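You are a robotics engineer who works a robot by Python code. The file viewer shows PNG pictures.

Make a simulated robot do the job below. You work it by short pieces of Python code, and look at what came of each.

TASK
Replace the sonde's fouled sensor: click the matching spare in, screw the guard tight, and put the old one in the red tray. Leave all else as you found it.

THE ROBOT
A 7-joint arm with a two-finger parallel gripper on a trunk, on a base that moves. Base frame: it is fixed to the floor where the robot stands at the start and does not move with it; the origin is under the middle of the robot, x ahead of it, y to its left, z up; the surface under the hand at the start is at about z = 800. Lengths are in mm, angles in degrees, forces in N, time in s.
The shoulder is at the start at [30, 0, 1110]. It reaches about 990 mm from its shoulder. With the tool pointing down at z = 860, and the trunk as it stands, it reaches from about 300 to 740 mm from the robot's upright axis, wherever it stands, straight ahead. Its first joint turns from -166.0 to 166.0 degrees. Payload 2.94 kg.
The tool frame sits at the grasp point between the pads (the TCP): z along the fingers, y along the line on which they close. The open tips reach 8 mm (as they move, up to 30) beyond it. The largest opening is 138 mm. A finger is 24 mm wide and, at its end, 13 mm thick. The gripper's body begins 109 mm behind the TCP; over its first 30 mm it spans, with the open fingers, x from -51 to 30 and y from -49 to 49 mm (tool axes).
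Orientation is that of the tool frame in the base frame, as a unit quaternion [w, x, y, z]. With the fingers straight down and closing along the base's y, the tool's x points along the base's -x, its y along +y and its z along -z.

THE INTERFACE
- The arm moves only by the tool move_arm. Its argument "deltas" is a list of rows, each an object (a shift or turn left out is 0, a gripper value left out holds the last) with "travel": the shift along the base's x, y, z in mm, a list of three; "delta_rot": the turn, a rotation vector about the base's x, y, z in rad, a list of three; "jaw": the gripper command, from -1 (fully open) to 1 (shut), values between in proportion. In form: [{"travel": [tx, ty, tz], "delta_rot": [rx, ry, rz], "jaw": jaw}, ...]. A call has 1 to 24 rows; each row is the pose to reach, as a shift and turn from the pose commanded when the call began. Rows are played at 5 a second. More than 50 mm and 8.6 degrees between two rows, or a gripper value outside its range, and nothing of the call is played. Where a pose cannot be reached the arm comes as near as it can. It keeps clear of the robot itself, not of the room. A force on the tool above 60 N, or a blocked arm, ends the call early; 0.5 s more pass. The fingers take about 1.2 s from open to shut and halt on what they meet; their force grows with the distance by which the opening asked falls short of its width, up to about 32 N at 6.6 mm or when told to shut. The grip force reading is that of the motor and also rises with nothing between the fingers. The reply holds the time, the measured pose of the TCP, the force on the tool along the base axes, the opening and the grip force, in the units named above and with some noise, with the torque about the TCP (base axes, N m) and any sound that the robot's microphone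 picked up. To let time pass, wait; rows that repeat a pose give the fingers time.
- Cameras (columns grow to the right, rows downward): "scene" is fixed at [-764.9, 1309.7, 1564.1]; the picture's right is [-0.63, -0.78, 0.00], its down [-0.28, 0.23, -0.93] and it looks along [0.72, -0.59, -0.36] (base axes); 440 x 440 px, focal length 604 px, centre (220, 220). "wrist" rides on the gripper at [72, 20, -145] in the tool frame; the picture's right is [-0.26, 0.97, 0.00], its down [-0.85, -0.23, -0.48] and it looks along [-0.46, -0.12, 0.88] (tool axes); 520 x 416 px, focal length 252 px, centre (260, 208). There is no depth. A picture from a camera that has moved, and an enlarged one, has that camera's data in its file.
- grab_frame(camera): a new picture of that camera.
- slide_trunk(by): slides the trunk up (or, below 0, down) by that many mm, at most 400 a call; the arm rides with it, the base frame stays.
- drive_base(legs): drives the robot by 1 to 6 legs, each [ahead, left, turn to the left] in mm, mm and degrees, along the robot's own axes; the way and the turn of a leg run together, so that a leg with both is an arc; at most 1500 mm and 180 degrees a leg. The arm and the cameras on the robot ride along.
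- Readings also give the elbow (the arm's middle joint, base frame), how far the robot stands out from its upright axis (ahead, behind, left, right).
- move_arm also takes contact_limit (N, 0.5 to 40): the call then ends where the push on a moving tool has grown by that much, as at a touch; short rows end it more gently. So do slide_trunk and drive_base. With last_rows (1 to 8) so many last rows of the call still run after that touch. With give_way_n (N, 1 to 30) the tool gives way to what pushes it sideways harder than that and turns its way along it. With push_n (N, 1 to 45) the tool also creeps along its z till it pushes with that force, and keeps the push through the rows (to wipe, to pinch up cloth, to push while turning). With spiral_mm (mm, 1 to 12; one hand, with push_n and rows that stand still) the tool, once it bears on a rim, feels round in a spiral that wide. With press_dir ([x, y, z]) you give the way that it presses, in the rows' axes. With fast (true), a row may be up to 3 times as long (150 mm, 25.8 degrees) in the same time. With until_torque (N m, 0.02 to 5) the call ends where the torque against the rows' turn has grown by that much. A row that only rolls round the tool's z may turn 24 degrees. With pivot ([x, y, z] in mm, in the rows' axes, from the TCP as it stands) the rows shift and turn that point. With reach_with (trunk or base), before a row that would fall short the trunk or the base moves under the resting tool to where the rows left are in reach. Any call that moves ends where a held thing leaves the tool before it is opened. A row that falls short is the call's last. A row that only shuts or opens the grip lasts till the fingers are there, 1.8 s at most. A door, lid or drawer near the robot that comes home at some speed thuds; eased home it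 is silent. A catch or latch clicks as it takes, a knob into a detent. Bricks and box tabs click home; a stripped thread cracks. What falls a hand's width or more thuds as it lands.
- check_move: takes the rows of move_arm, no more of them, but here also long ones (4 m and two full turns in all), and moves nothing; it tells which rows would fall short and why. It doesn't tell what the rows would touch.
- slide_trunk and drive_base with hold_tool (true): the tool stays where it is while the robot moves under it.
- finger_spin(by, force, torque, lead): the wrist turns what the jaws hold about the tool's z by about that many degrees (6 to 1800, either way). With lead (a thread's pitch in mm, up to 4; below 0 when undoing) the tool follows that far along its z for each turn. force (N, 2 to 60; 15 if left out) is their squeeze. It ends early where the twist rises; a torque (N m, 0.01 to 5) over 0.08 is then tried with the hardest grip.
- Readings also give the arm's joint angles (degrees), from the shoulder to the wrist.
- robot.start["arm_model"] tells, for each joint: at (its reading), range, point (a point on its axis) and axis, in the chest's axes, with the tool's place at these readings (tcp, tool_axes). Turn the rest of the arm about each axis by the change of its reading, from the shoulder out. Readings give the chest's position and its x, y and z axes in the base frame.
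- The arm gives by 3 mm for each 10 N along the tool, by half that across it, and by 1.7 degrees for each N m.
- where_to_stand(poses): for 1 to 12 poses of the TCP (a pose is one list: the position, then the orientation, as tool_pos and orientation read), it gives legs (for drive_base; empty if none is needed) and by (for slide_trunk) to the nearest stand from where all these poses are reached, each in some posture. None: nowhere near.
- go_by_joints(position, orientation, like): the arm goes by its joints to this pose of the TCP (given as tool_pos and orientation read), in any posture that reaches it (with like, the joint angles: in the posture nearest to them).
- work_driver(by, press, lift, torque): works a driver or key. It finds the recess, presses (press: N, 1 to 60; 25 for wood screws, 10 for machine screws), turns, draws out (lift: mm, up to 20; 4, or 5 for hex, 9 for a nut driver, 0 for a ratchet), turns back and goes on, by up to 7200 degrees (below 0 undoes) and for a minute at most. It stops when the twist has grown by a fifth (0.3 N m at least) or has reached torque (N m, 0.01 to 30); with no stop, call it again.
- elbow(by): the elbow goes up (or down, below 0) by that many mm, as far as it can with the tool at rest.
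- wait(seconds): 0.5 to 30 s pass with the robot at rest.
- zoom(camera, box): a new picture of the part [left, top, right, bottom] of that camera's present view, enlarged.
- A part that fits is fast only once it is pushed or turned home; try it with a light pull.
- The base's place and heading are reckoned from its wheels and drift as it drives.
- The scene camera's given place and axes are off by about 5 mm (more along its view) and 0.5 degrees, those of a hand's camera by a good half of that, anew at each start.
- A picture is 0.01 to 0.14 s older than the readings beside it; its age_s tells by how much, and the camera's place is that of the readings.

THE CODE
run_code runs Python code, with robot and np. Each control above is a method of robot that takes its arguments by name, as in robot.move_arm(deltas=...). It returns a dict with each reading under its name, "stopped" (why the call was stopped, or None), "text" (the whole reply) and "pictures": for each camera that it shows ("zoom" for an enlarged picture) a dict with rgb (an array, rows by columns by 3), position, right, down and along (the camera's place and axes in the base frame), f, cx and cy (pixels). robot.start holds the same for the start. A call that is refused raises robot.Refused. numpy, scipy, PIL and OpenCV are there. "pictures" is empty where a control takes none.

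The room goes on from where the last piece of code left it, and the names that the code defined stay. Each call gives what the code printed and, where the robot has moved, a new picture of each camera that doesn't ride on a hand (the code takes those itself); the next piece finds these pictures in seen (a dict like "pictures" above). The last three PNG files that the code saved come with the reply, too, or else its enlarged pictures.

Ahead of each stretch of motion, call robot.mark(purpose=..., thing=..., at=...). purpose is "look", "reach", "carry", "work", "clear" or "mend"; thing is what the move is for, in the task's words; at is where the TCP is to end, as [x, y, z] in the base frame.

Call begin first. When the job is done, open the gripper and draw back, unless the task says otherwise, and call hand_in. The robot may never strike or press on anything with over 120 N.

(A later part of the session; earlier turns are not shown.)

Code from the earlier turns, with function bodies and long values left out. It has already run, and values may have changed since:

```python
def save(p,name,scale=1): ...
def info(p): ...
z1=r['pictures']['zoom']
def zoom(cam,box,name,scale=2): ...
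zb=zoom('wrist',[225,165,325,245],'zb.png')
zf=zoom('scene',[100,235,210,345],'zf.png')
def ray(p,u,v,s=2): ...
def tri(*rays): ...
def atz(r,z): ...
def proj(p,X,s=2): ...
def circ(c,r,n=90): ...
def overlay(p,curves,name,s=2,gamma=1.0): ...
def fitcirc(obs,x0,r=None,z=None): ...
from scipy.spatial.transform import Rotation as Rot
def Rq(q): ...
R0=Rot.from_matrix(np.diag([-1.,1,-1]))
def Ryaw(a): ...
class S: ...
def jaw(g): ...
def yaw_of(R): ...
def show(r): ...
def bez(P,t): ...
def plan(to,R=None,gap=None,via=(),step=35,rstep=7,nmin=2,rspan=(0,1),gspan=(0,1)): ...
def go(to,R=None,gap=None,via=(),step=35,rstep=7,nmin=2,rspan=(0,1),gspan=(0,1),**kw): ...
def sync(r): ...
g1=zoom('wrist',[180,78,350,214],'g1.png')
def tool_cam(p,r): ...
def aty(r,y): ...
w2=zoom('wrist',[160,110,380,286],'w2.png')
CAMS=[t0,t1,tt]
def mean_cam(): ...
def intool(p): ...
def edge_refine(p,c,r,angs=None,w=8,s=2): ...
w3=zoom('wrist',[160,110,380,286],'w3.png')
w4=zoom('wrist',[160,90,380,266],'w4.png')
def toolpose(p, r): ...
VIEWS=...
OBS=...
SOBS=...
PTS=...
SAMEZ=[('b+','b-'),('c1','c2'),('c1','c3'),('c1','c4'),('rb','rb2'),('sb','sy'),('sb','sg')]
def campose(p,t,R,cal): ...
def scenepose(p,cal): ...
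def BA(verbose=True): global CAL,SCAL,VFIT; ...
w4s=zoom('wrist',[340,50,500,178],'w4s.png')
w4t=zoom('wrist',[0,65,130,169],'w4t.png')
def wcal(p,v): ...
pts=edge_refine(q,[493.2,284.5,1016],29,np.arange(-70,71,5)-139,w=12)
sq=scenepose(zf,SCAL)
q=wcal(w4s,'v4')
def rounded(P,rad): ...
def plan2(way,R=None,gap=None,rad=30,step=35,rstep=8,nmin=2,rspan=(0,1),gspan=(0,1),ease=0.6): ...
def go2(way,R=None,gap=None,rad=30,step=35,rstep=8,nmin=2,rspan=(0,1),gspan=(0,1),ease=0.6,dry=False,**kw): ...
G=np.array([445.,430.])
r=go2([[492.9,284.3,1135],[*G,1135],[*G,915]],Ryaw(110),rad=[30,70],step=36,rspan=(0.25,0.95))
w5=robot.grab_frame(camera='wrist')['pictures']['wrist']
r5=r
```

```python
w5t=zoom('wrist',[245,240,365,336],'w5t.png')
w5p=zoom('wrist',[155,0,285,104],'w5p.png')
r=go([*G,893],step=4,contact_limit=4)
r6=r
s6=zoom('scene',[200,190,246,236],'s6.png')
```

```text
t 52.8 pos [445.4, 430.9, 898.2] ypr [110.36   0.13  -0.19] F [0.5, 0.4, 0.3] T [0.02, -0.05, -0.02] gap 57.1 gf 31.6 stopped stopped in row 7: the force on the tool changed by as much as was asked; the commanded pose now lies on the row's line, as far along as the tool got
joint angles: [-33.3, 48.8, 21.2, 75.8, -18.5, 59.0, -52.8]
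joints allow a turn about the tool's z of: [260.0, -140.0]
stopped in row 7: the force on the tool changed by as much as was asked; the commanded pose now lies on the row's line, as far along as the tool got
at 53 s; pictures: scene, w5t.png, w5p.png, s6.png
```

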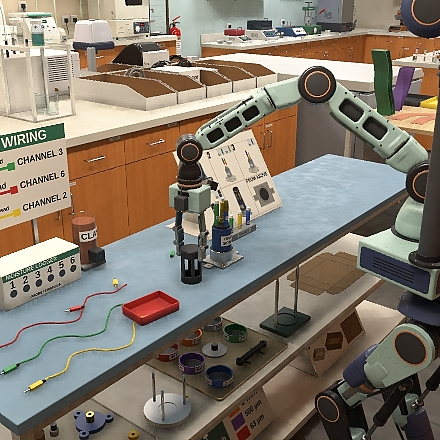

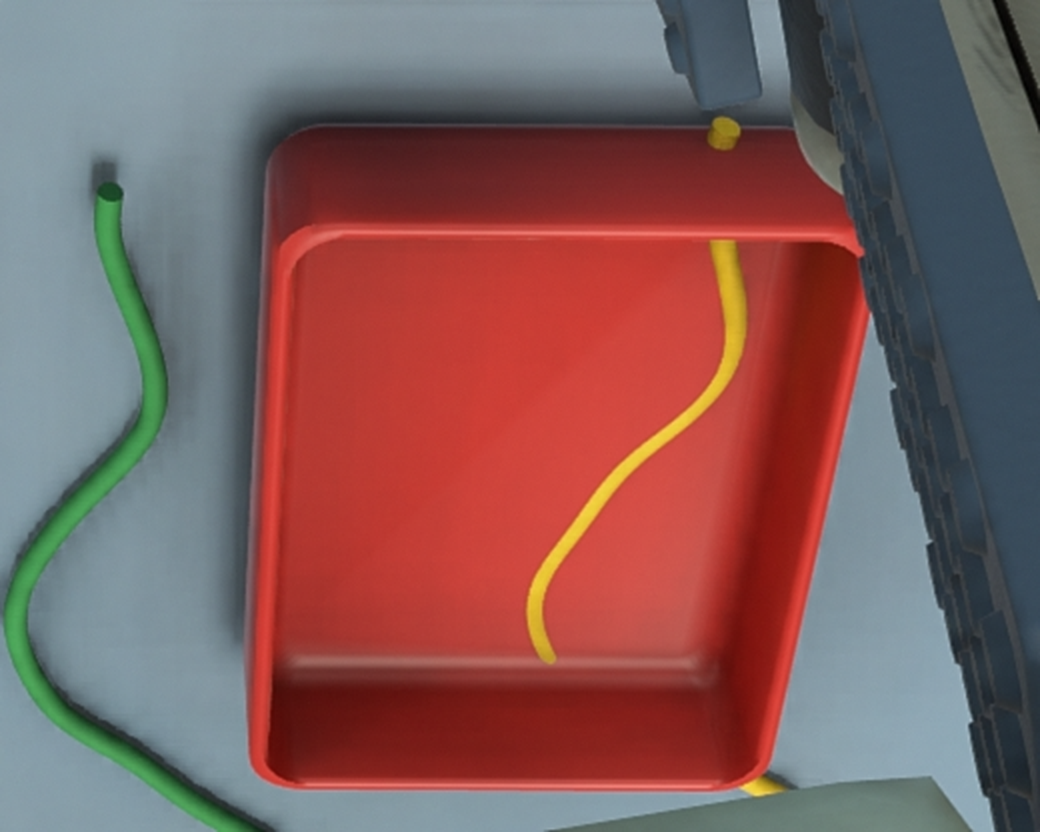

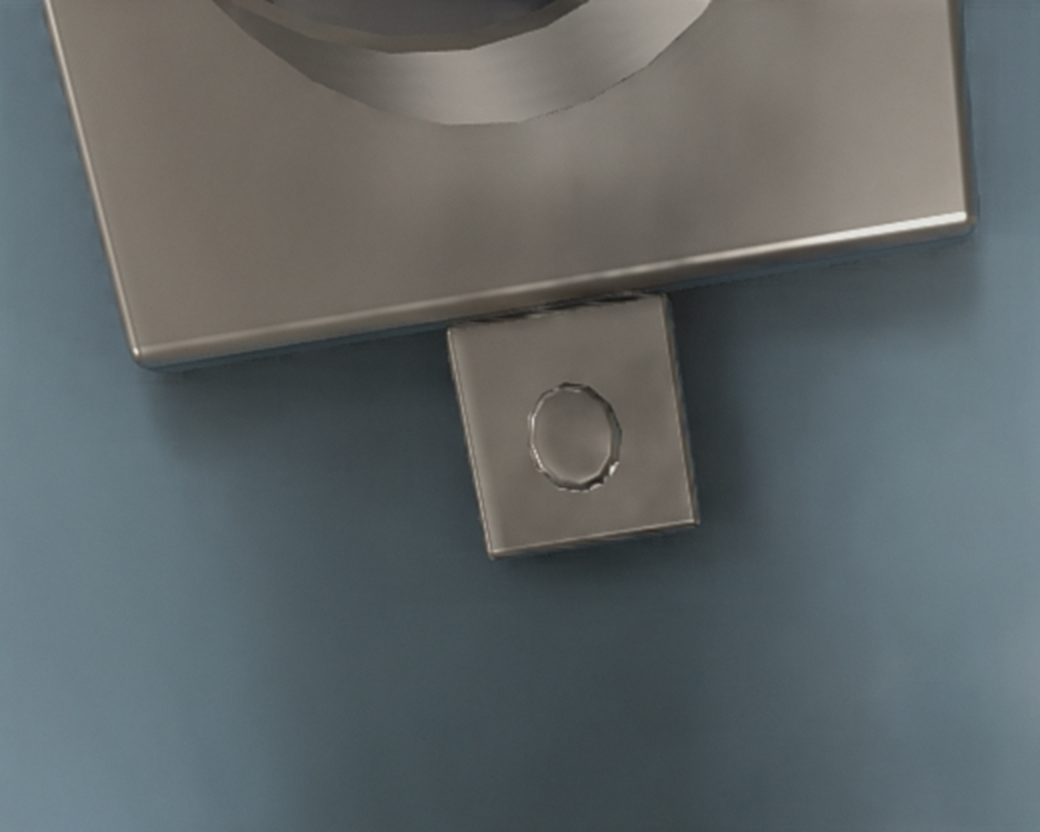

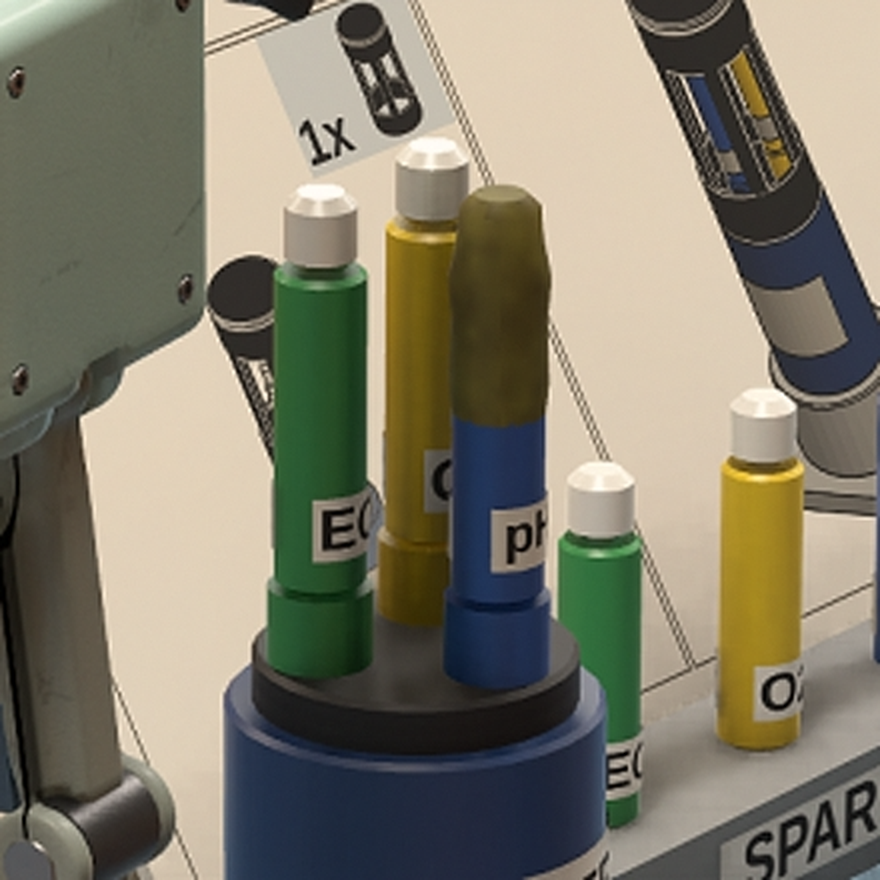

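```python
S.pos=np.array([*G,898.2]); S.R=Ryaw(110)
VIEWS['v5']=toolpose(w5,r5); CAMS.append(tool_cam(w5,r5))
OBS.append(('v5',w5p,{'b+':(573,436),'c1':(969,221),'c3':(136,359)}))
BA(False)
sq=scenepose(s6,SCAL)
for z in (992,994,996,998,1000):
    p=[atz(ray(sq,*uv),z) for uv in ((322,189),(433,143),(501,197))]; c=np.mean(p,0)
    print(z,c,[(round(np.linalg.norm(a-c),1),round(np.degrees(np.arctan2(*(a-c)[1::-1])),1)) for a in p],p[2])
q=wcal(w5t,'v5'); sq=scenepose(zf,SCAL)
for a,b in (((292,240),(472,447)),((858,246),(632,528)),((265,779),(182,565)),((760,779),(335,660))): print(tri(ray(q,*a),ray(sq,*b)))
C=np.array([492.7,284.5])
overlay(scenepose(s6,SCAL),[circ([*C,910],29),circ([*C,916],25)],'o1.png')
```

```text
cal [-2.25  1.55 -0.19  0.13  0.32  0.04] [0.88 0.74 2.45 0.12 0.15 0.15] scal [ 3.71 -3.35 -1.16 -0.12  0.08  0.03] rms 0.5005380838649889 1.5077739799453396
centre [492.94 284.39 811.  ] [493.24 284.52 810.76]
992 [497.89 280.36 992.  ] [(np.float64(15.5), np.float64(73.2)), (np.float64(15.2), np.float64(-47.2)), (np.float64(15.2), np.float64(-166.0))] [483.09 276.67 992.  ]
994 [493.47 283.95 994.  ] [(np.float64(15.4), np.float64(73.2)), (np.float64(15.1), np.float64(-47.2)), (np.float64(15.2), np.float64(-166.0))] [478.73 280.28 994.  ]
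996 [489.06 287.54 996.  ] [(np.float64(15.4), np.float64(73.2)), (np.float64(15.1), np.float64(-47.2)), (np.float64(15.1), np.float64(-166.0))] [474.37 283.89 996.  ]
998 [484.65 291.14 998.  ] [(np.float64(15.3), np.float64(73.2)), (np.float64(15.0), np.float64(-47.2)), (np.float64(15.1), np.float64(-166.0))] [470.01 287.49 998.  ]
1000 [ 480.24  294.73 1000.  ] [(np.float64(15.3), np.float64(73.2)), (np.float64(15.0), np.float64(-47.2)), (np.float64(15.0), np.float64(-166.0))] [ 465.66  291.1  1000.  ]
(array([409.91, 559.06, 827.56]), [0.21, 0.21])
(array([332.34, 551.54, 829.16]), [0.17, 0.17])
(array([400.54, 671.4 , 828.17]), [0.14, 0.14])
(array([321.19, 665.13, 828.5 ]), [1.19, 1.19])
at 53 s; pictures: o1.png
```

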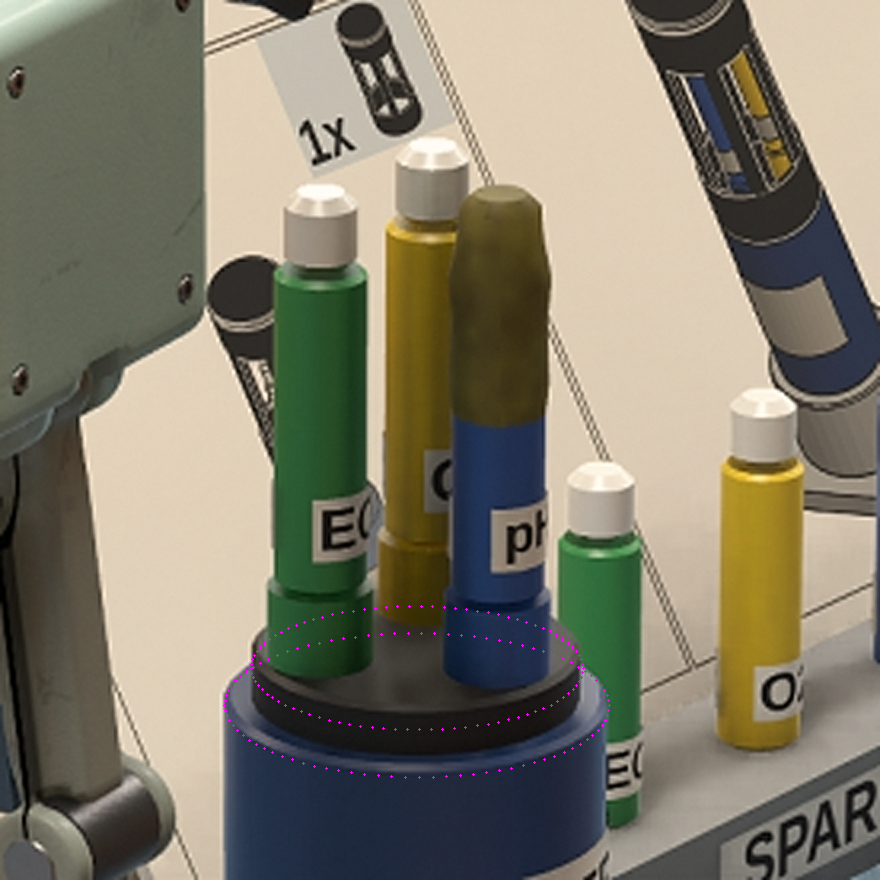

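```python
def grip(g,rows=1):
    r=robot.move_arm(deltas=[{'jaw':jaw(g)}]*rows); show(r); S.gap=g; return r
robot.mark(purpose='clear',thing='guard',at=[445,430,940])
grip(76)
B=np.array([478.2,281.1])
robot.mark(purpose='reach',thing='fouled sensor',at=[478.2,281.1,995])
r=go2([[*G,1075],[*B,1075],[*B,1036]],Ryaw(13),gap=34,rad=[90,40],step=38,rspan=(0.25,0.97),gspan=(0.35,0.85))
r7=r
w7=zoom('wrist',[205,115,315,203],'w7.png'); CAMS.append(tool_cam(w7,r7))
w7f=zoom('wrist',[160,60,380,236],'w7f.png')
s7=zoom('scene',[190,160,260,230],'s7.png')
```

```text
t 53.3 pos [445.4, 430.9, 898.2] ypr [110.36   0.13  -0.19] F [0.3, 0.2, -0.9] T [-0.02, 0.0, 0.01] gap 76.0 gf 0.1 stopped None
mean force: [-0.01, -0.01, 0.03]
joint angles: [-33.3, 48.7, 21.1, 75.8, -18.5, 59.0, -52.8]
joints allow a turn about the tool's z of: [260.0, -140.0]
t 57.1 pos [478.2, 280.7, 1036.2] ypr [12.97  0.37  0.19] F [-0.2, -1.3, -0.3] T [-0.03, -0.02, 0.03] gap 32.7 gf 0.0 stopped None
joint angles: [-29.6, 27.2, 3.3, 86.1, -1.3, 66.9, 20.0]
joints allow a turn about the tool's z of: [190.0, -230.0]
at 57 s; pictures: scene, w7.png, w7f.png, s7.png
```

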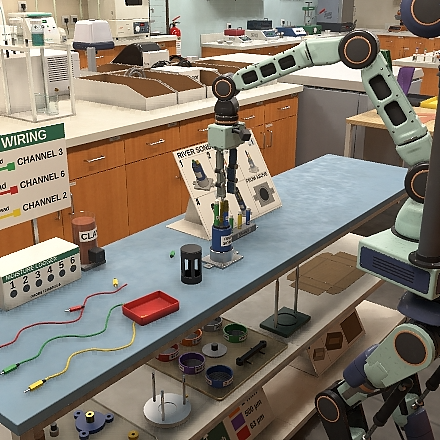

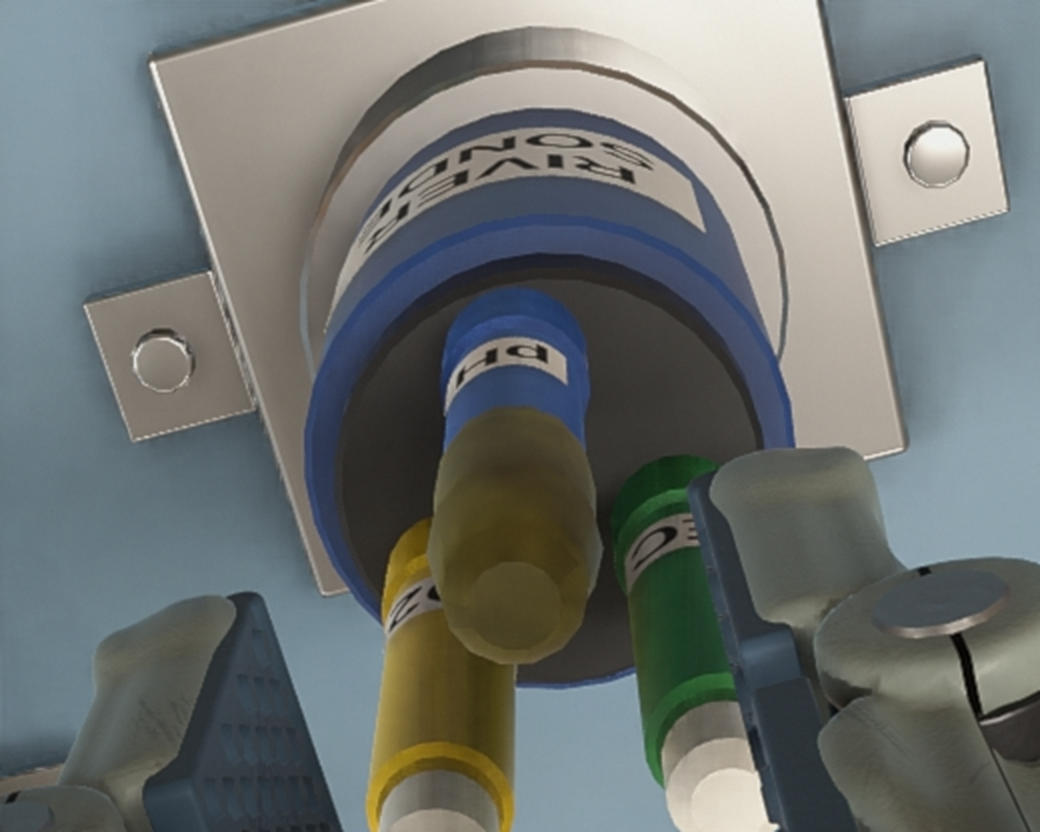

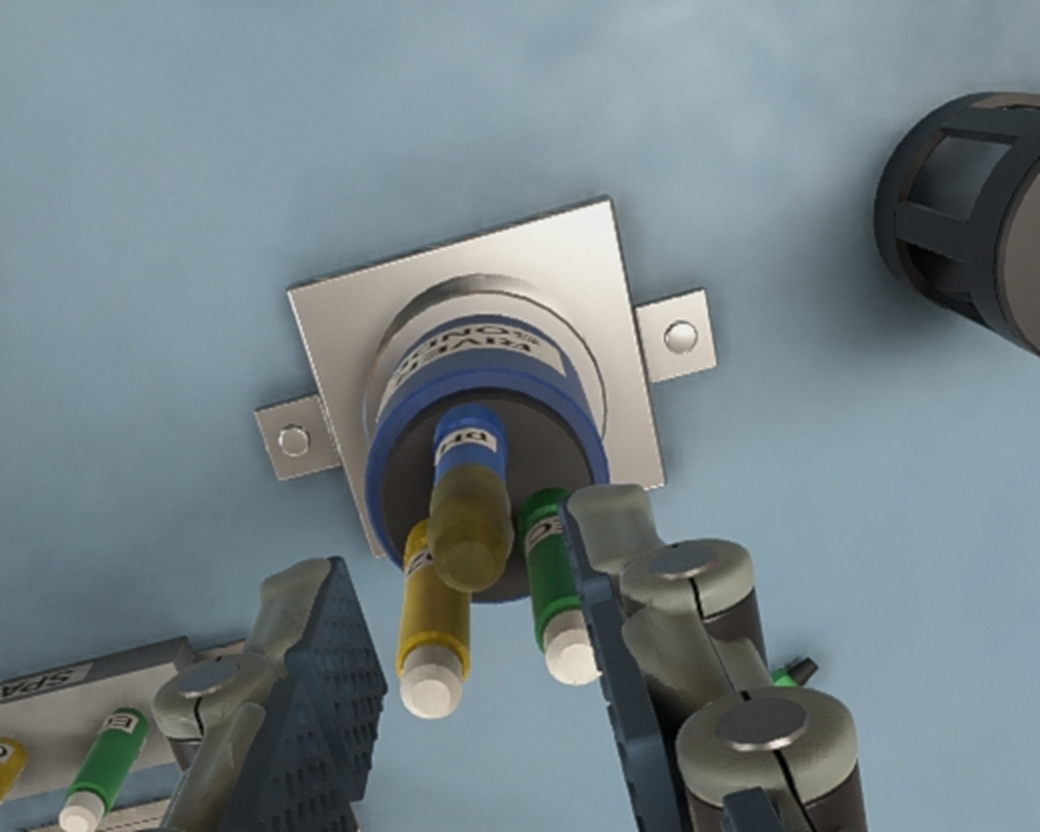

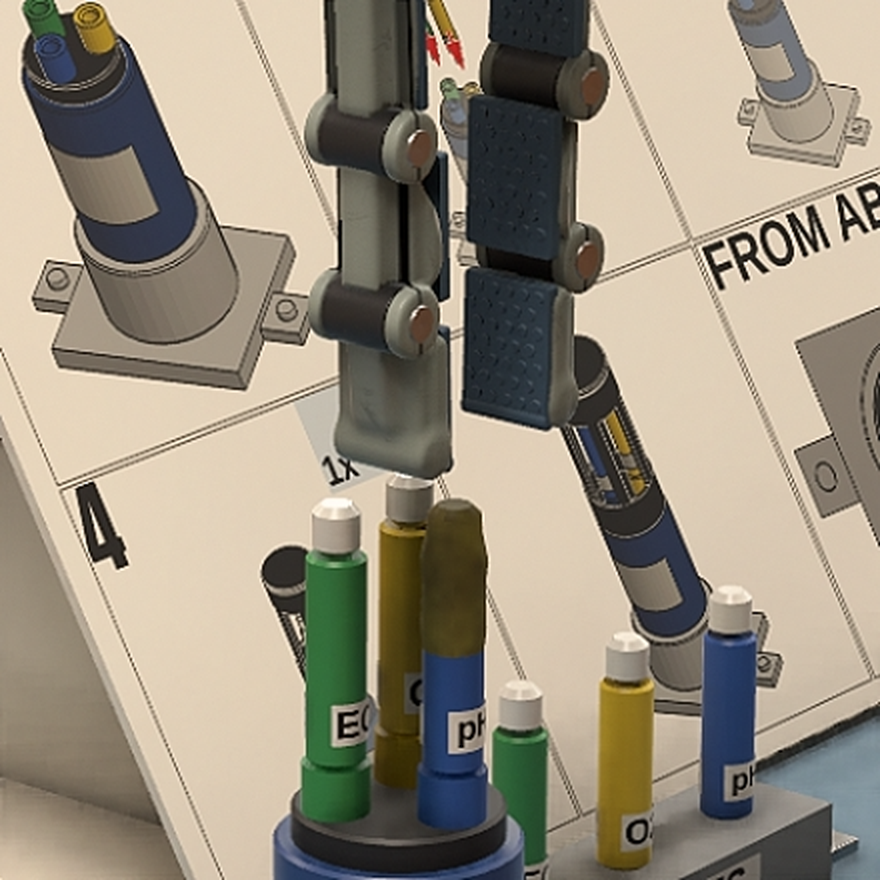

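```python
VIEWS['v7']=toolpose(w7,r7)
OBS.append(('v7',w7,{'b+':(938,154),'b-':(162,363),'c2':(150,62),'c3':(906,450),'c4':(321,596),'tb':(519,604)}))
OBS.append(('v7',w7f,{'c1':(610,198),'ty':(431,696),'tg':(578,661)}))
SOBS.append((s6,{'tg':(322,189),'ty':(433,143),'tb':(501,195)}))
PTS.update({'tb':[478,281,995],'ty':[503,273,994],'tg':[497,299,994]}); SAMEZ.append(('ty','tg'))
BA()
sq=scenepose(s7,SCAL)
t,R=VFIT['v7']
def pad(t,R,g,e): return [t+R.apply([[x,s*g/2,z] for x,z in ((12,e),(-12,e),(12,e-35),(-12,e-35))]) for s in (1,-1)]
for e in (22,24,26,28,30): print(e,proj(sq,pad(t,R,34,e)[1][:2]).ravel(), proj(wcal(w7f,'v7'),pad(t,R,34,e)[1][:2]).ravel(),proj(wcal(w7f,'v7'),pad(t,R,34,e)[0][:1]).ravel())
```

```text
cal [-2.52  1.46 -0.05  0.13  0.36  0.01] [0.75 0.73 2.43 0.12 0.12 0.13] scal [ 5.74 -1.32 -0.36 -0.2   0.19 -0.01] rms 0.5337263155207854 1.8399874567624768
b+ [479.32 344.85 810.85] [0.28 0.27 2.6 ]
b- [506.59 224.09 810.85] [0.37 0.36 2.6 ]
c1 [439.69 322.52 810.69] [0.28 0.27 2.57]
c2 [461.45 227.25 810.67] [0.34 0.34 2.58]
c3 [525.04 341.82 810.68] [0.33 0.31 2.58]
c4 [546.72 246.38 810.7 ] [0.41 0.39 2.58]
rb [590.44 193.86 809.22] [0.54 0.5  2.76]
rb2 [625.34  37.83 809.22] [1.   0.8  2.76]
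sb [617.96  72.2  887.14] [0.77 0.69 2.59]
sy [608.14 116.02 887.13] [0.68 0.59 2.59]
sg [598.36 159.65 887.15] [0.58 0.51 2.59]
tb [478.07 281.85 994.94] [0.59 0.46 2.46]
ty [503.43 273.61 994.22] [0.69 0.53 2.46]
tg [497.51 299.62 994.22] [0.66 0.51 2.46]
v0 [ 425.4   136.44 1160.04] [-0.22  0.02 -0.14 -0.01  0.07  0.02]
v1 [ 494.65  283.98 1054.12] [ 0.6  -0.1   0.24 -0.02 -0.11  0.  ]
v2 [ 492.69  285.16 1004.14] [ 0.23  0.05  0.    0.01 -0.03 -0.01]
v3 [ 494.23  285.02 1003.31] [-0.51 -0.22 -0.   -0.03  0.07 -0.  ]
v4 [ 493.23  284.01 1016.86] [ 0.33  0.19  0.37  0.01 -0.06 -0.  ]
v5 [444.22 429.37 915.06] [-0.46  0.21  0.02  0.01  0.03 -0.04]
v7 [ 477.85  281.23 1035.75] [-0.   -0.14 -0.49 -0.02  0.    0.03]
centre [492.96 284.47 810.85] [493.23 284.49 810.69]
22 [545.92 416.95 460.78 395.99] [337.6  560.97 385.19 697.41] [558.47 503.83]
24 [545.82 425.42 460.72 404.4 ] [338.98 556.1  386.05 691.55] [557.67 499.41]
26 [545.72 433.88 460.65 412.8 ] [340.33 551.33 386.9  685.81] [556.88 495.08]
28 [545.62 442.33 460.59 421.2 ] [341.65 546.65 387.72 680.17] [556.11 490.84]
30 [545.51 450.78 460.52 429.59] [342.95 542.05 388.54 674.63] [555.35 486.68]
at 57 s; pictures: none, as the robot has not moved
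```

```python
B=np.array([478.1,281.4])
robot.mark(purpose='reach',thing='fouled sensor',at=[478.1,281.4,988])
r=go([B[0]-0.3,B[1],988],gap=26,step=15,contact_limit=6)
if not r['stopped']:
    r=grip(0)
r8=r
w8=zoom('wrist',[190,110,330,222],'w8.png'); CAMS.append(tool_cam(w8,r8)); print(toolpose(w8,r8)[0])
s8=zoom('scene',[195,180,250,235],'s8.png')
```

```text
t 59.3 pos [478.1, 280.9, 987.6] ypr [13.33  0.37  0.19] F [-0.5, 1.2, -0.7] T [-0.02, 0.01, 0.0] gap 26.7 gf 0.0 stopped None
joint angles: [-29.6, 30.0, 3.3, 90.1, -1.6, 60.2, 20.0]
joints allow a turn about the tool's z of: [190.0, -230.0]
t 60.1 pos [478.5, 280.5, 987.8] ypr [13.33  0.37  0.19] F [0.4, -0.2, 0.7] T [0.0, 0.01, -0.02] gap 13.9 gf 31.5 stopped None
mean force: [0.21, -0.33, -0.24]
joint angles: [-29.6, 30.1, 3.3, 89.9, -1.6, 60.2, 20.1]
joints allow a turn about the tool's z of: [190.0, -230.0]
[478.83 281.54 987.33]
at 60 s; pictures: scene, w8.png, s8.png
```

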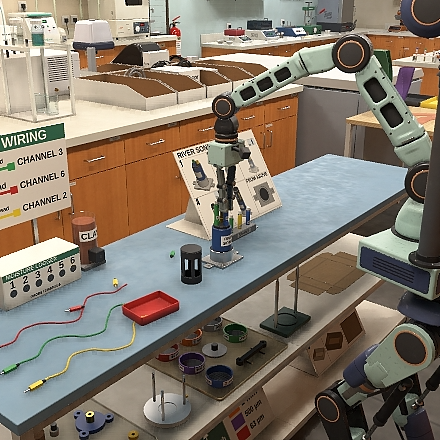

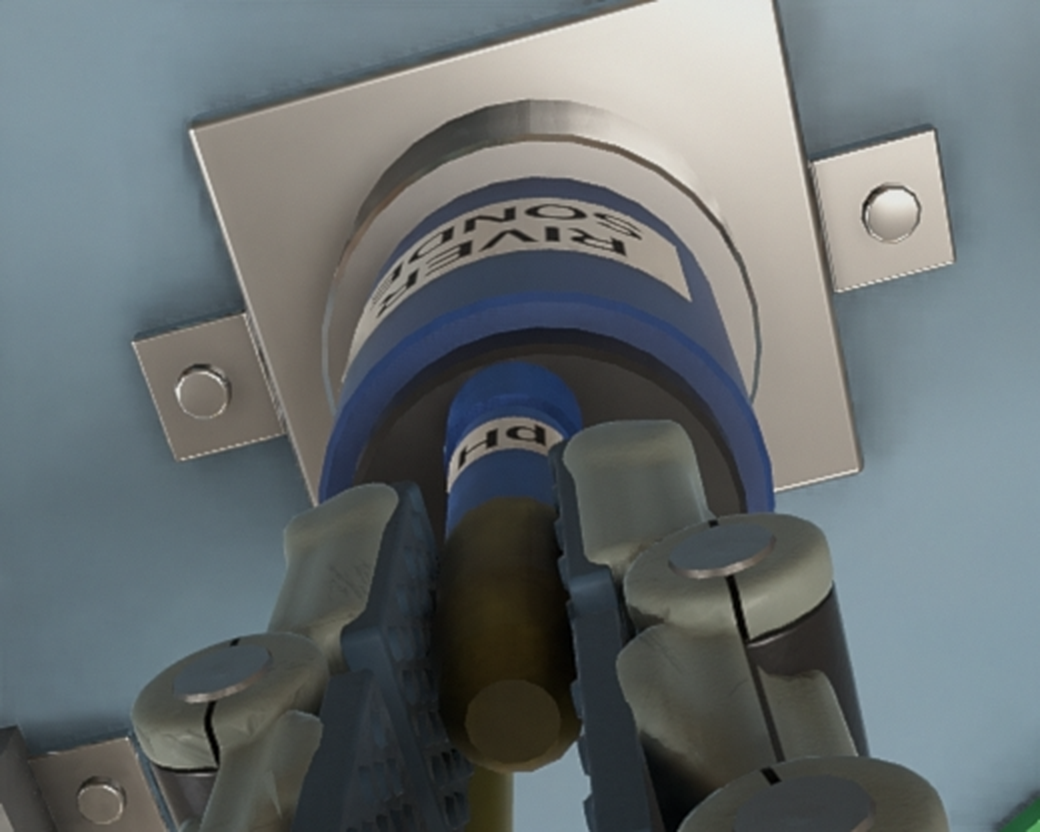

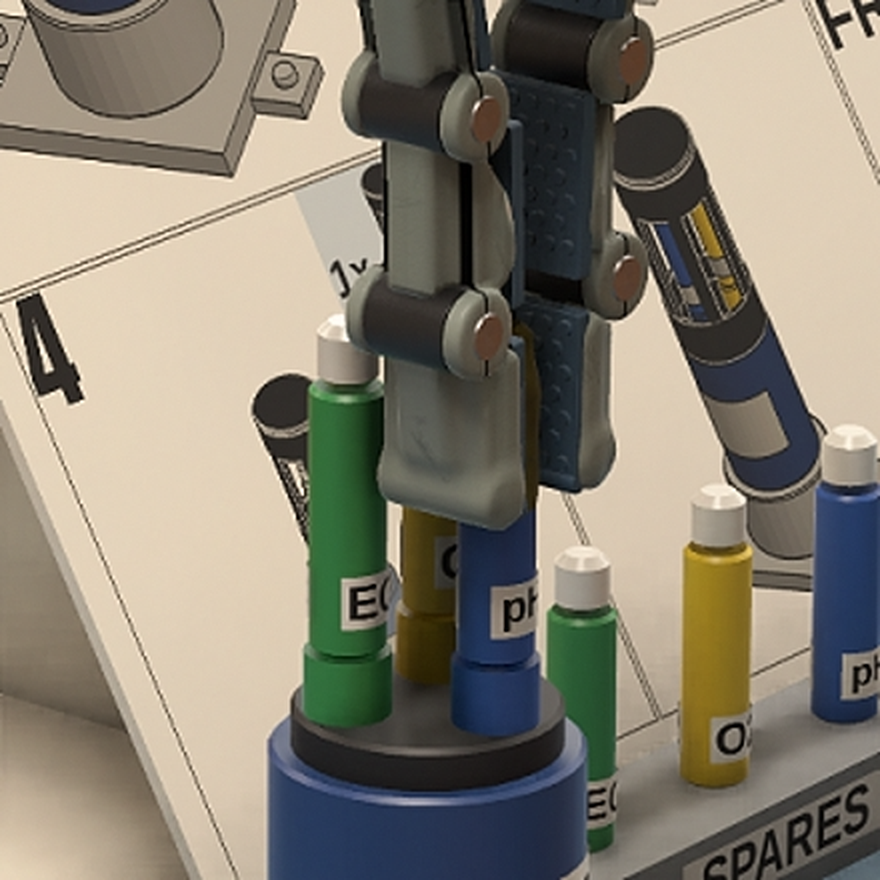

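```python
robot.mark(purpose='work',thing='fouled sensor',at=[477.8,281.4,1023])
r=go([S.pos[0],S.pos[1],1023],step=6,contact_limit=35); r9=r
w9=zoom('wrist',[205,115,315,203],'w9.png'); CAMS.append(tool_cam(w9,r9)); print(toolpose(w9,r9)[0])
s9=zoom('scene',[200,185,246,231],'s9.png')
```

```text
t 62.1 pos [477.3, 281.0, 1021.8] ypr [13.33  0.37  0.19] F [-0.1, 0.1, -0.8] T [-0.02, 0.0, 0.04] gap 13.9 gf 31.7 stopped None
joint angles: [-29.5, 28.0, 3.4, 87.3, -1.5, 65.0, 20.0]
joints allow a turn about the tool's z of: [190.0, -230.0]
heard: pop
[ 478.18  281.51 1021.6 ]
at 62 s; pictures: scene, w9.png, s9.png
```

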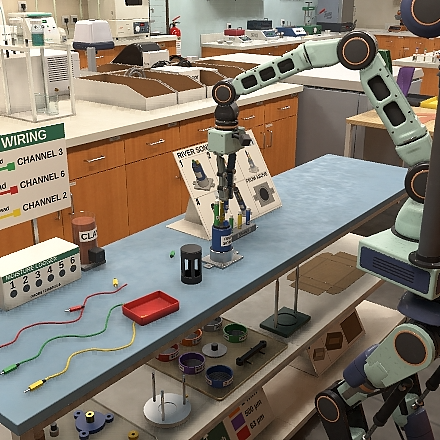

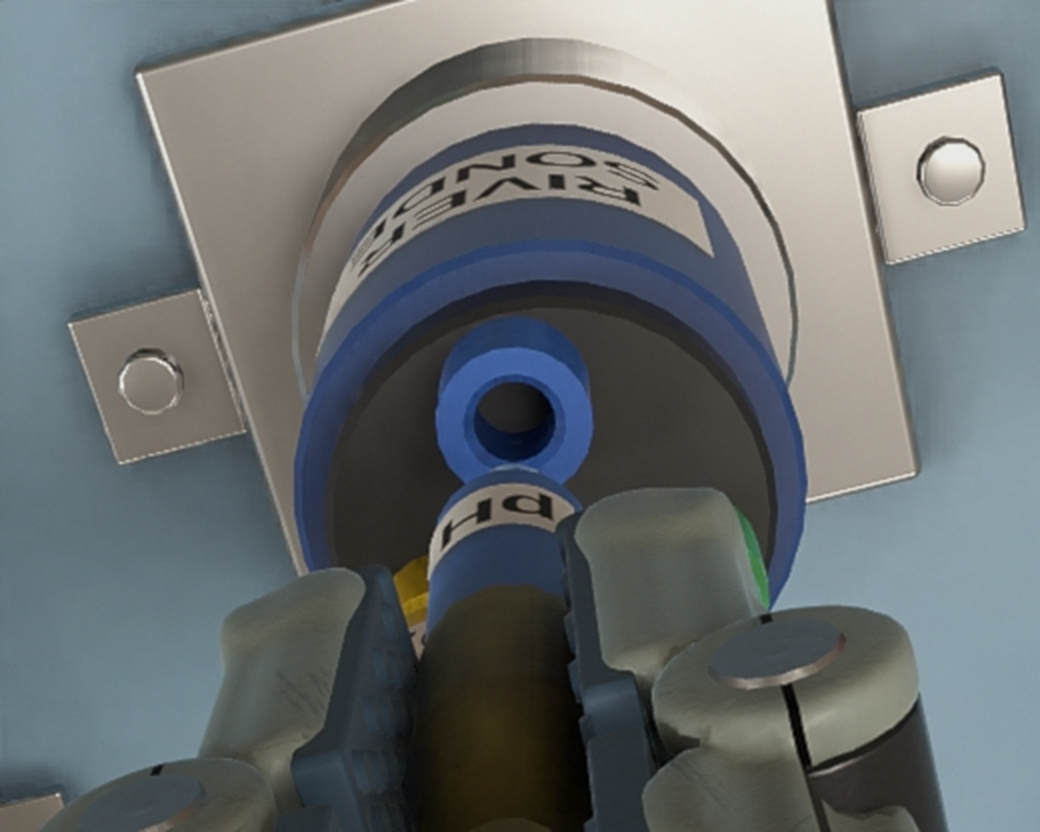

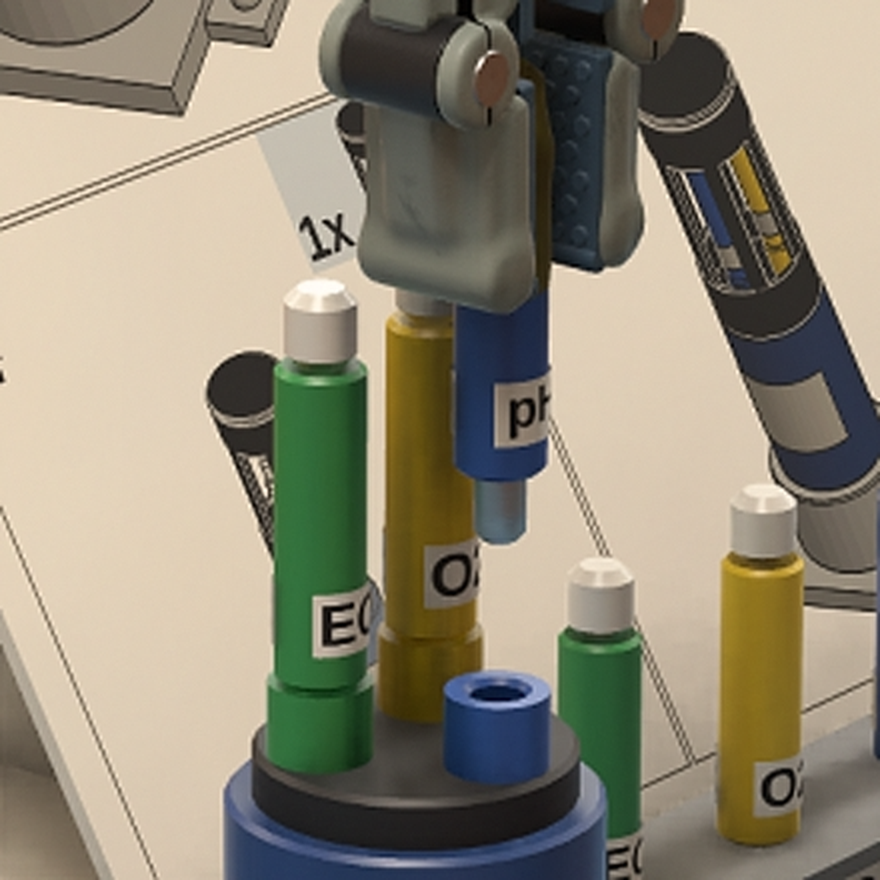

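```python
VIEWS['v8']=toolpose(w8,r8); VIEWS['v9']=toolpose(w9,r9)
OBS.append(('v8',w8,{'b+':(892,213),'b-':(202,393),'c2':(189,128),'c3':(862,470),'rb':(101,802),'tb':(512,720)}))
OBS.append(('v9',w9,{'b+':(952,172),'b-':(150,383),'c2':(136,73),'c3':(919,476),'port':(514,420)}))
SOBS.append((s9,{'port':(498,690)})); PTS['port']=[478,281,931]
BA()
def Rtilt(psi,th): return Rot.from_euler('z',psi,degrees=True)*Rot.from_euler('y',-th,degrees=True)*R0
RT=Rtilt(75,58); print(RT.as_matrix())
go2([[455,290,1055],[361,592,1000],[361,592,858]],RT,rad=[40,90],step=40,rspan=(0.12,0.9),dry=True)
```

```text
cal [-2.69  1.48  0.22  0.13  0.4   0.04] [0.71 0.68 2.42 0.11 0.12 0.13] scal [ 5.2  -1.36  1.14 -0.16  0.21 -0.01] rms 0.5230424196661735 1.8164780714837434
b+ [479.33 344.88 810.68] [0.27 0.26 2.58]
b- [506.54 224.19 810.67] [0.35 0.34 2.58]
c1 [439.71 322.58 810.63] [0.27 0.26 2.56]
c2 [461.32 227.27 810.62] [0.31 0.31 2.56]
c3 [525.08 341.87 810.63] [0.32 0.3  2.56]
c4 [546.63 246.4  810.65] [0.4  0.38 2.56]
rb [590.36 193.92 809.01] [0.52 0.48 2.69]
rb2 [625.14  37.91 809.01] [0.94 0.77 2.7 ]
sb [617.76  72.29 887.  ] [0.74 0.68 2.57]
sy [607.97 116.08 886.99] [0.65 0.59 2.57]
sg [598.22 159.68 887.01] [0.56 0.5  2.57]
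tb [478.15 281.73 994.99] [0.58 0.43 2.45]
ty [503.44 273.51 994.22] [0.68 0.51 2.45]
tg [497.55 299.5  994.22] [0.65 0.49 2.45]
port [477.67 281.38 931.54] [0.44 0.37 2.48]
v0 [ 425.43  136.53 1160.05] [-0.19  0.11 -0.14  0.01  0.06  0.02]
v1 [ 494.68  284.04 1054.15] [ 0.64 -0.04  0.27 -0.01 -0.12  0.  ]
v2 [ 492.71  285.22 1004.17] [ 0.25  0.11  0.03  0.02 -0.03 -0.01]
v3 [ 494.25  285.08 1003.34] [-0.49 -0.17  0.03 -0.02  0.06 -0.01]
v4 [ 493.21  283.99 1016.91] [ 0.31  0.17  0.42  0.01 -0.06 -0.  ]
v5 [444.23 429.4  915.12] [-0.45  0.24  0.08  0.01  0.03 -0.03]
v7 [ 477.95  281.14 1035.87] [ 0.09 -0.23 -0.37  0.03  0.02  0.03]
v8 [478.52 281.54 987.07] [-0.31 -0.   -0.26 -0.06 -0.   -0.01]
v9 [ 478.31  281.33 1021.54] [ 0.13 -0.17 -0.07 -0.05 -0.   -0.  ]
centre [492.93 284.53 810.67] [493.19 284.53 810.63]
[[-0.14 -0.97  0.22]
 [-0.51  0.26  0.82]
 [-0.85 -0.   -0.53]]
[ 469.25  285.89 1034.1 ] [ 0. -0.  0.] None
[ 457.42  297.72 1045.56] [ 0.27 -0.28  0.36] None
[ 446.    319.72 1049.18] [ 3.65 -3.78  4.88] None
[ 437.13  347.4  1044.55] [ 7.03 -7.28  9.4 ] None
[ 427.56  378.17 1038.94] [ 10.41 -10.78  13.92] None
[ 417.26  411.25 1032.92] [ 13.79 -14.28  18.44] None
[ 406.48  445.87 1026.61] [ 17.17 -17.78  22.96] None
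[ 395.47  481.25 1020.17] [ 20.55 -21.28  27.48] None
[ 384.47  516.58 1013.43] [ 23.93 -24.78  32.  ] None
[ 374.31  549.23 1000.22] [ 27.3  -28.27  36.52] None
[366.58 574.09 976.97] [ 30.68 -31.77  41.04] None
[362.41 587.46 947.6 ] [ 34.06 -35.27  45.56] None
[361.07 591.77 918.57] [ 37.44 -38.77  50.08] None
[361.   592.   893.21] [ 40.82 -42.27  54.6 ] None
[361.   592.   872.75] [ 42.17 -43.67  56.41] None
[361. 592. 858.] [ 42.17 -43.67  56.41] None
16 every row is in reach
at 62 s; pictures: scene
```

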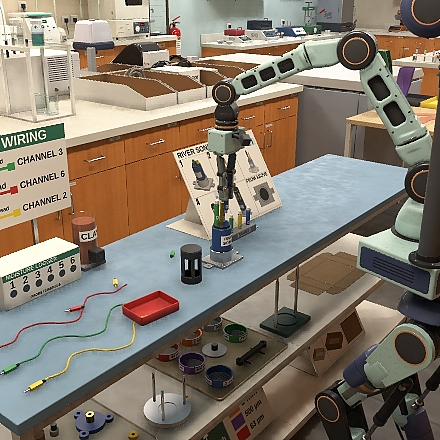

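```python
robot.mark(purpose='carry',thing='old sensor',at=[361,592,846])
r=go2([[455,290,1055],[361,592,1000],[361,592,856]],RT,rad=[40,90],step=40,rspan=(0.12,0.9)); r10=r
w10=zoom('wrist',[130,70,390,278],'w10.png')
s10=zoom('scene',[110,225,230,345],'s10.png')
```

```text
t 65.8 pos [361.0, 593.2, 855.6] ypr [ 81.93 -12.81  57.05] F [-0.4, 0.9, 0.9] T [0.0, -0.01, -0.03] gap 13.9 gf 31.7 stopped None
joint angles: [-42.0, 51.6, 14.4, 108.1, -24.6, -34.2, -2.0]
joints allow a turn about the tool's z of: [310.0, -250.0]
at 66 s; pictures: scene, w10.png, s10.png
```

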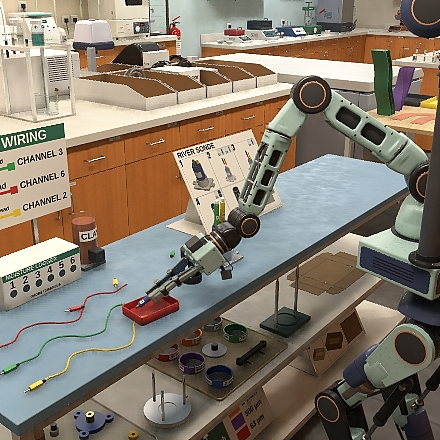

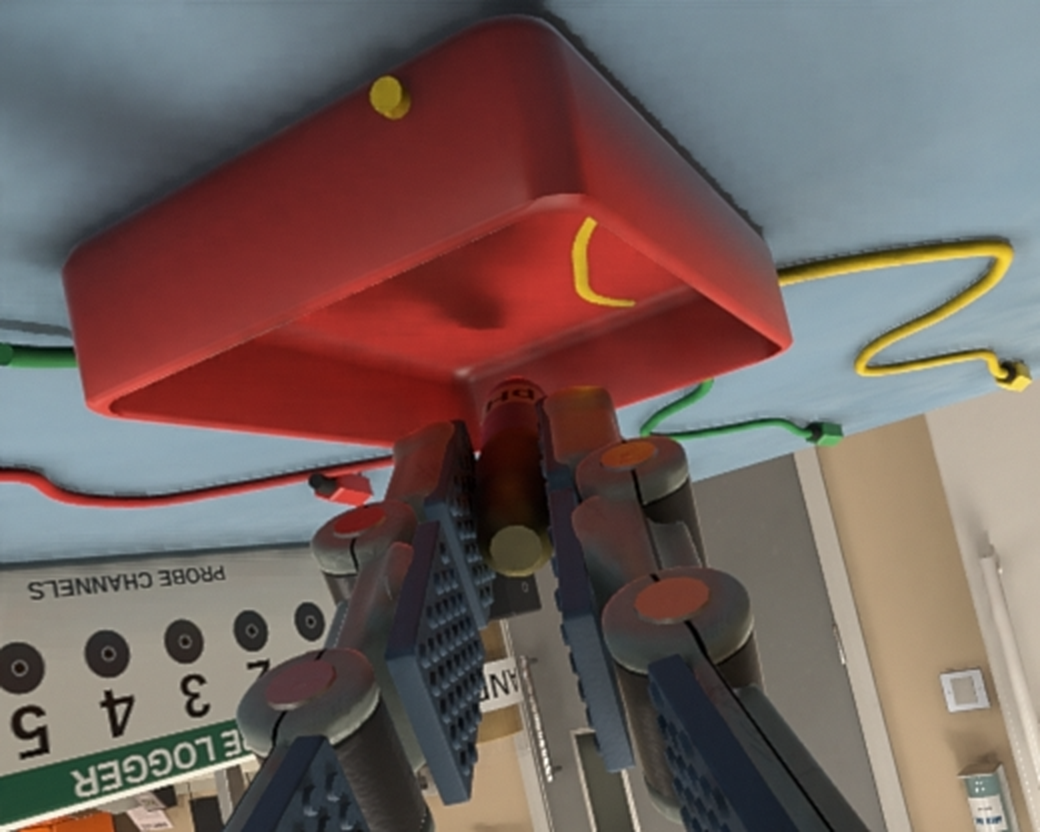

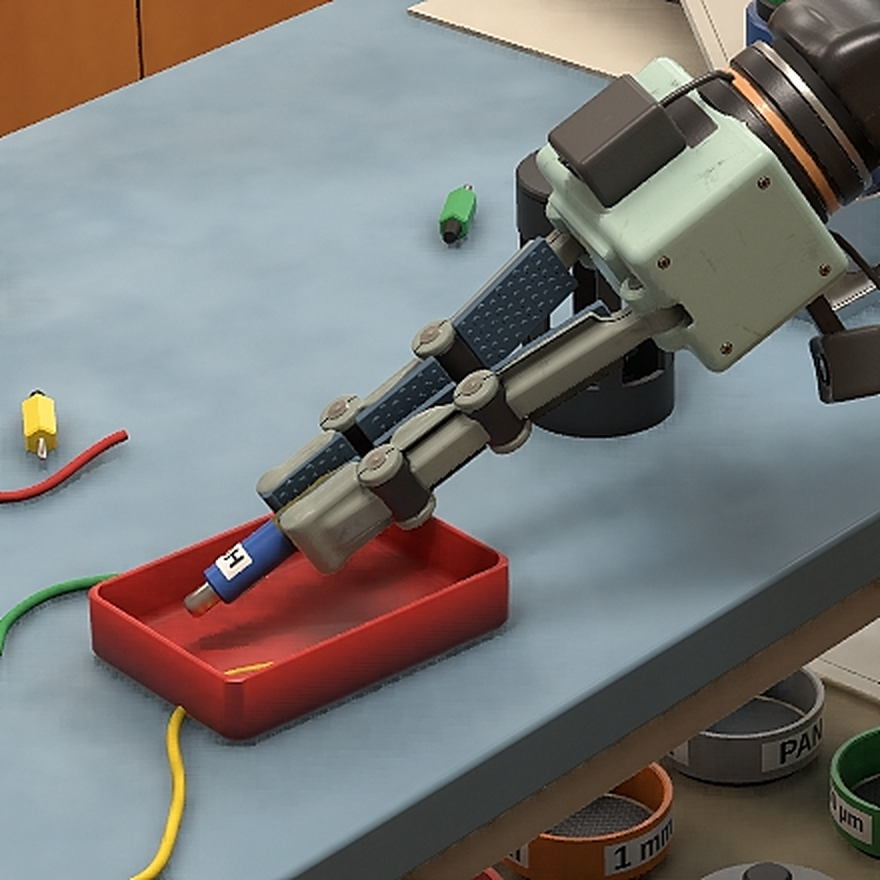

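```python
r=go([361,592,843],step=3,contact_limit=2.5)
robot.mark(purpose='clear',thing='old sensor',at=[361,592,845])
r=grip(30,2)
w11=zoom('wrist',[130,70,390,278],'w11.png')
s11=zoom('scene',[110,265,190,345],'s11.png')
```

```text
t 67.3 pos [361.8, 592.8, 842.8] ypr [ 81.9  -12.74  57.12] F [0.4, -0.6, 1.0] T [0.07, -0.01, 0.04] gap 13.9 gf 31.7 stopped None
joint angles: [-42.2, 53.4, 14.0, 107.4, -24.4, -35.2, -2.6]
joints allow a turn about the tool's z of: [310.0, -250.0]
t 68.0 pos [360.3, 593.9, 842.6] ypr [ 81.9  -12.74  57.12] F [-0.2, -0.3, 0.0] T [-0.03, 0.01, -0.03] gap 29.7 gf 0.1 stopped None
mean force: [-0.08, -0.03, 0.44]
joint angles: [-42.2, 53.4, 14.0, 107.5, -24.4, -35.3, -2.6]
joints allow a turn about the tool's z of: [310.0, -250.0]
at 68 s; pictures: scene, w11.png, s11.png
```

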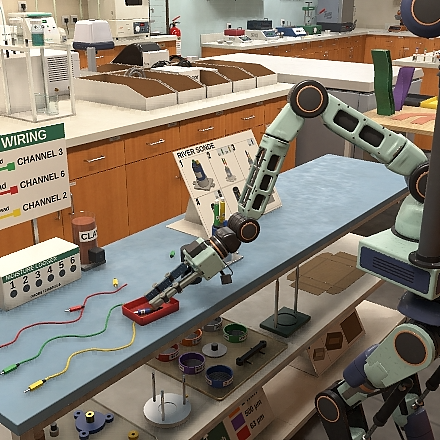

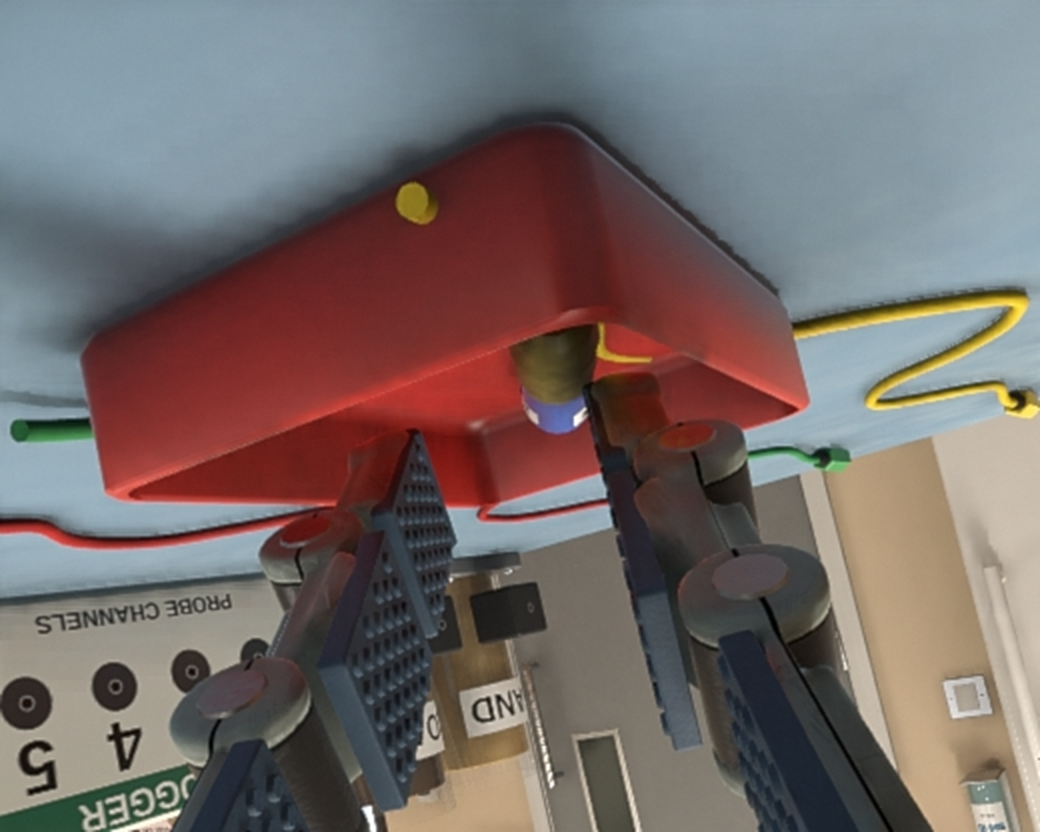

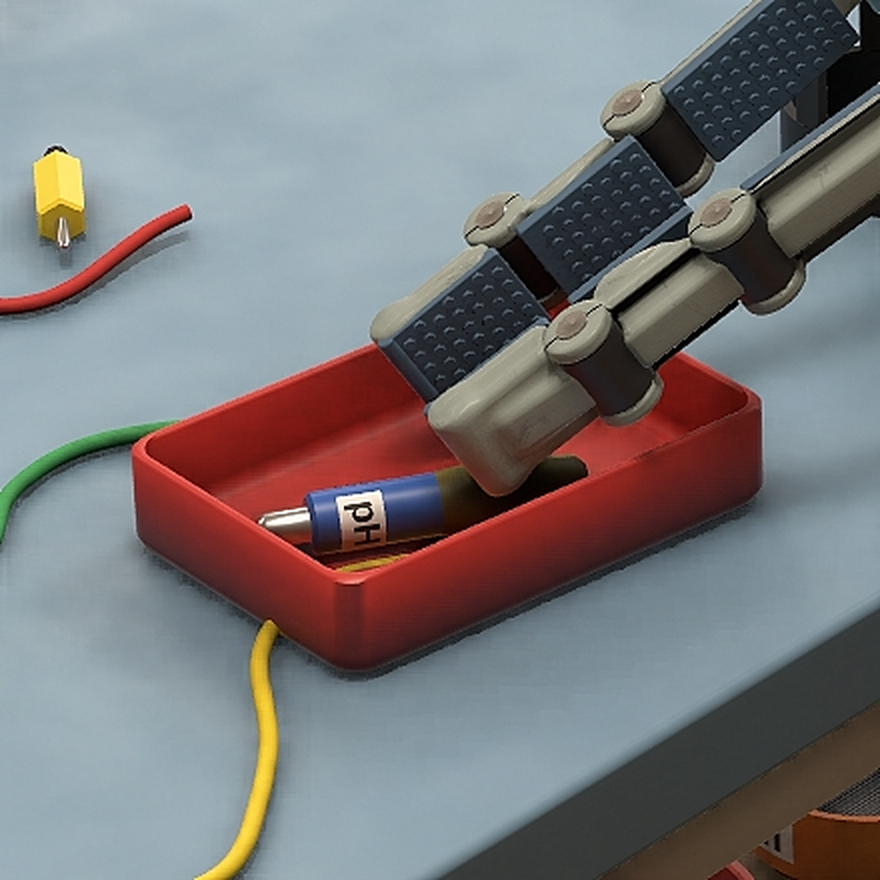

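```python
sq=scenepose(z1,SCAL); o,d=ray(sq,20,200); e=np.array([0.22,-0.975,0]); k=((np.array([626.4,225,805])-o)@e)/(d@e); print('card top corner',o+k*d)
SP=np.array([617.8,72.3])
go2([[361,592,1068],[*SP,1068],[*SP,925]],Ryaw(13),gap=30,rad=[150,100],step=48,rspan=(0.12,0.75),dry=True)
```

```text
card top corner [ 772.2   257.9  1067.73]
[361.   592.   859.82] [-0.  0. -0.] 0.5652173913043479
[361.   592.   881.52] [-0.  0. -0.] 0.5652173913043479
[361.   592.   907.67] [-0.33  0.35 -0.45] 0.5652173913043479
[361.31 591.37 937.81] [-3.12  3.23 -4.18] 0.5652173913043479
[363.58 586.78 971.09] [-5.91  6.12 -7.91] 0.5652173913043479
[ 369.35  575.1  1005.4 ] [ -8.7    9.01 -11.64] 0.5652173913043479
[ 380.27  553.01 1035.97] [-11.49  11.9  -15.37] 0.5652173913043479
[ 396.15  520.86 1056.83] [-14.28  14.79 -19.1 ] 0.5652173913043479
[ 414.88  482.95 1066.5 ] [-17.07  17.68 -22.83] 0.5652173913043479
[ 434.72  442.82 1068.  ] [-19.86  20.56 -26.56] 0.5652173913043479
[ 454.97  401.84 1068.  ] [-22.65  23.45 -30.29] 0.5652173913043479
[ 475.41  360.46 1068.  ] [-25.44  26.34 -34.02] 0.5652173913043479
[ 495.86  319.08 1068.  ] [-28.23  29.23 -37.76] 0.5652173913043479
[ 516.11  278.1  1068.  ] [-31.02  32.12 -41.49] 0.5652173913043479
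[ 535.96  237.92 1068.  ] [-33.81  35.01 -45.22] 0.5652173913043479
[ 555.23  198.93 1068.  ] [-36.59  37.89 -48.95] 0.5652173913043479
[ 573.7   161.54 1067.99] [-39.38  40.78 -52.68] 0.5652173913043479
[ 591.    126.53 1063.02] [-42.17  43.67 -56.41] 0.5652173913043479
[ 605.3    97.6  1045.97] [-42.17  43.67 -56.41] 0.5652173913043479
[ 613.85   80.29 1018.7 ] [-42.17  43.67 -56.41] 0.5652173913043479
[617.2   73.51 989.62] [-42.17  43.67 -56.41] 0.5652173913043479
[617.8   72.3  963.52] [-42.17  43.67 -56.41] 0.5652173913043479
[617.8   72.3  941.82] [-42.17  43.67 -56.41] 0.5652173913043479
[617.8  72.3 925. ] [-42.17  43.67 -56.41] 0.5652173913043479
24 every row is in reach
at 68 s; pictures: scene
```

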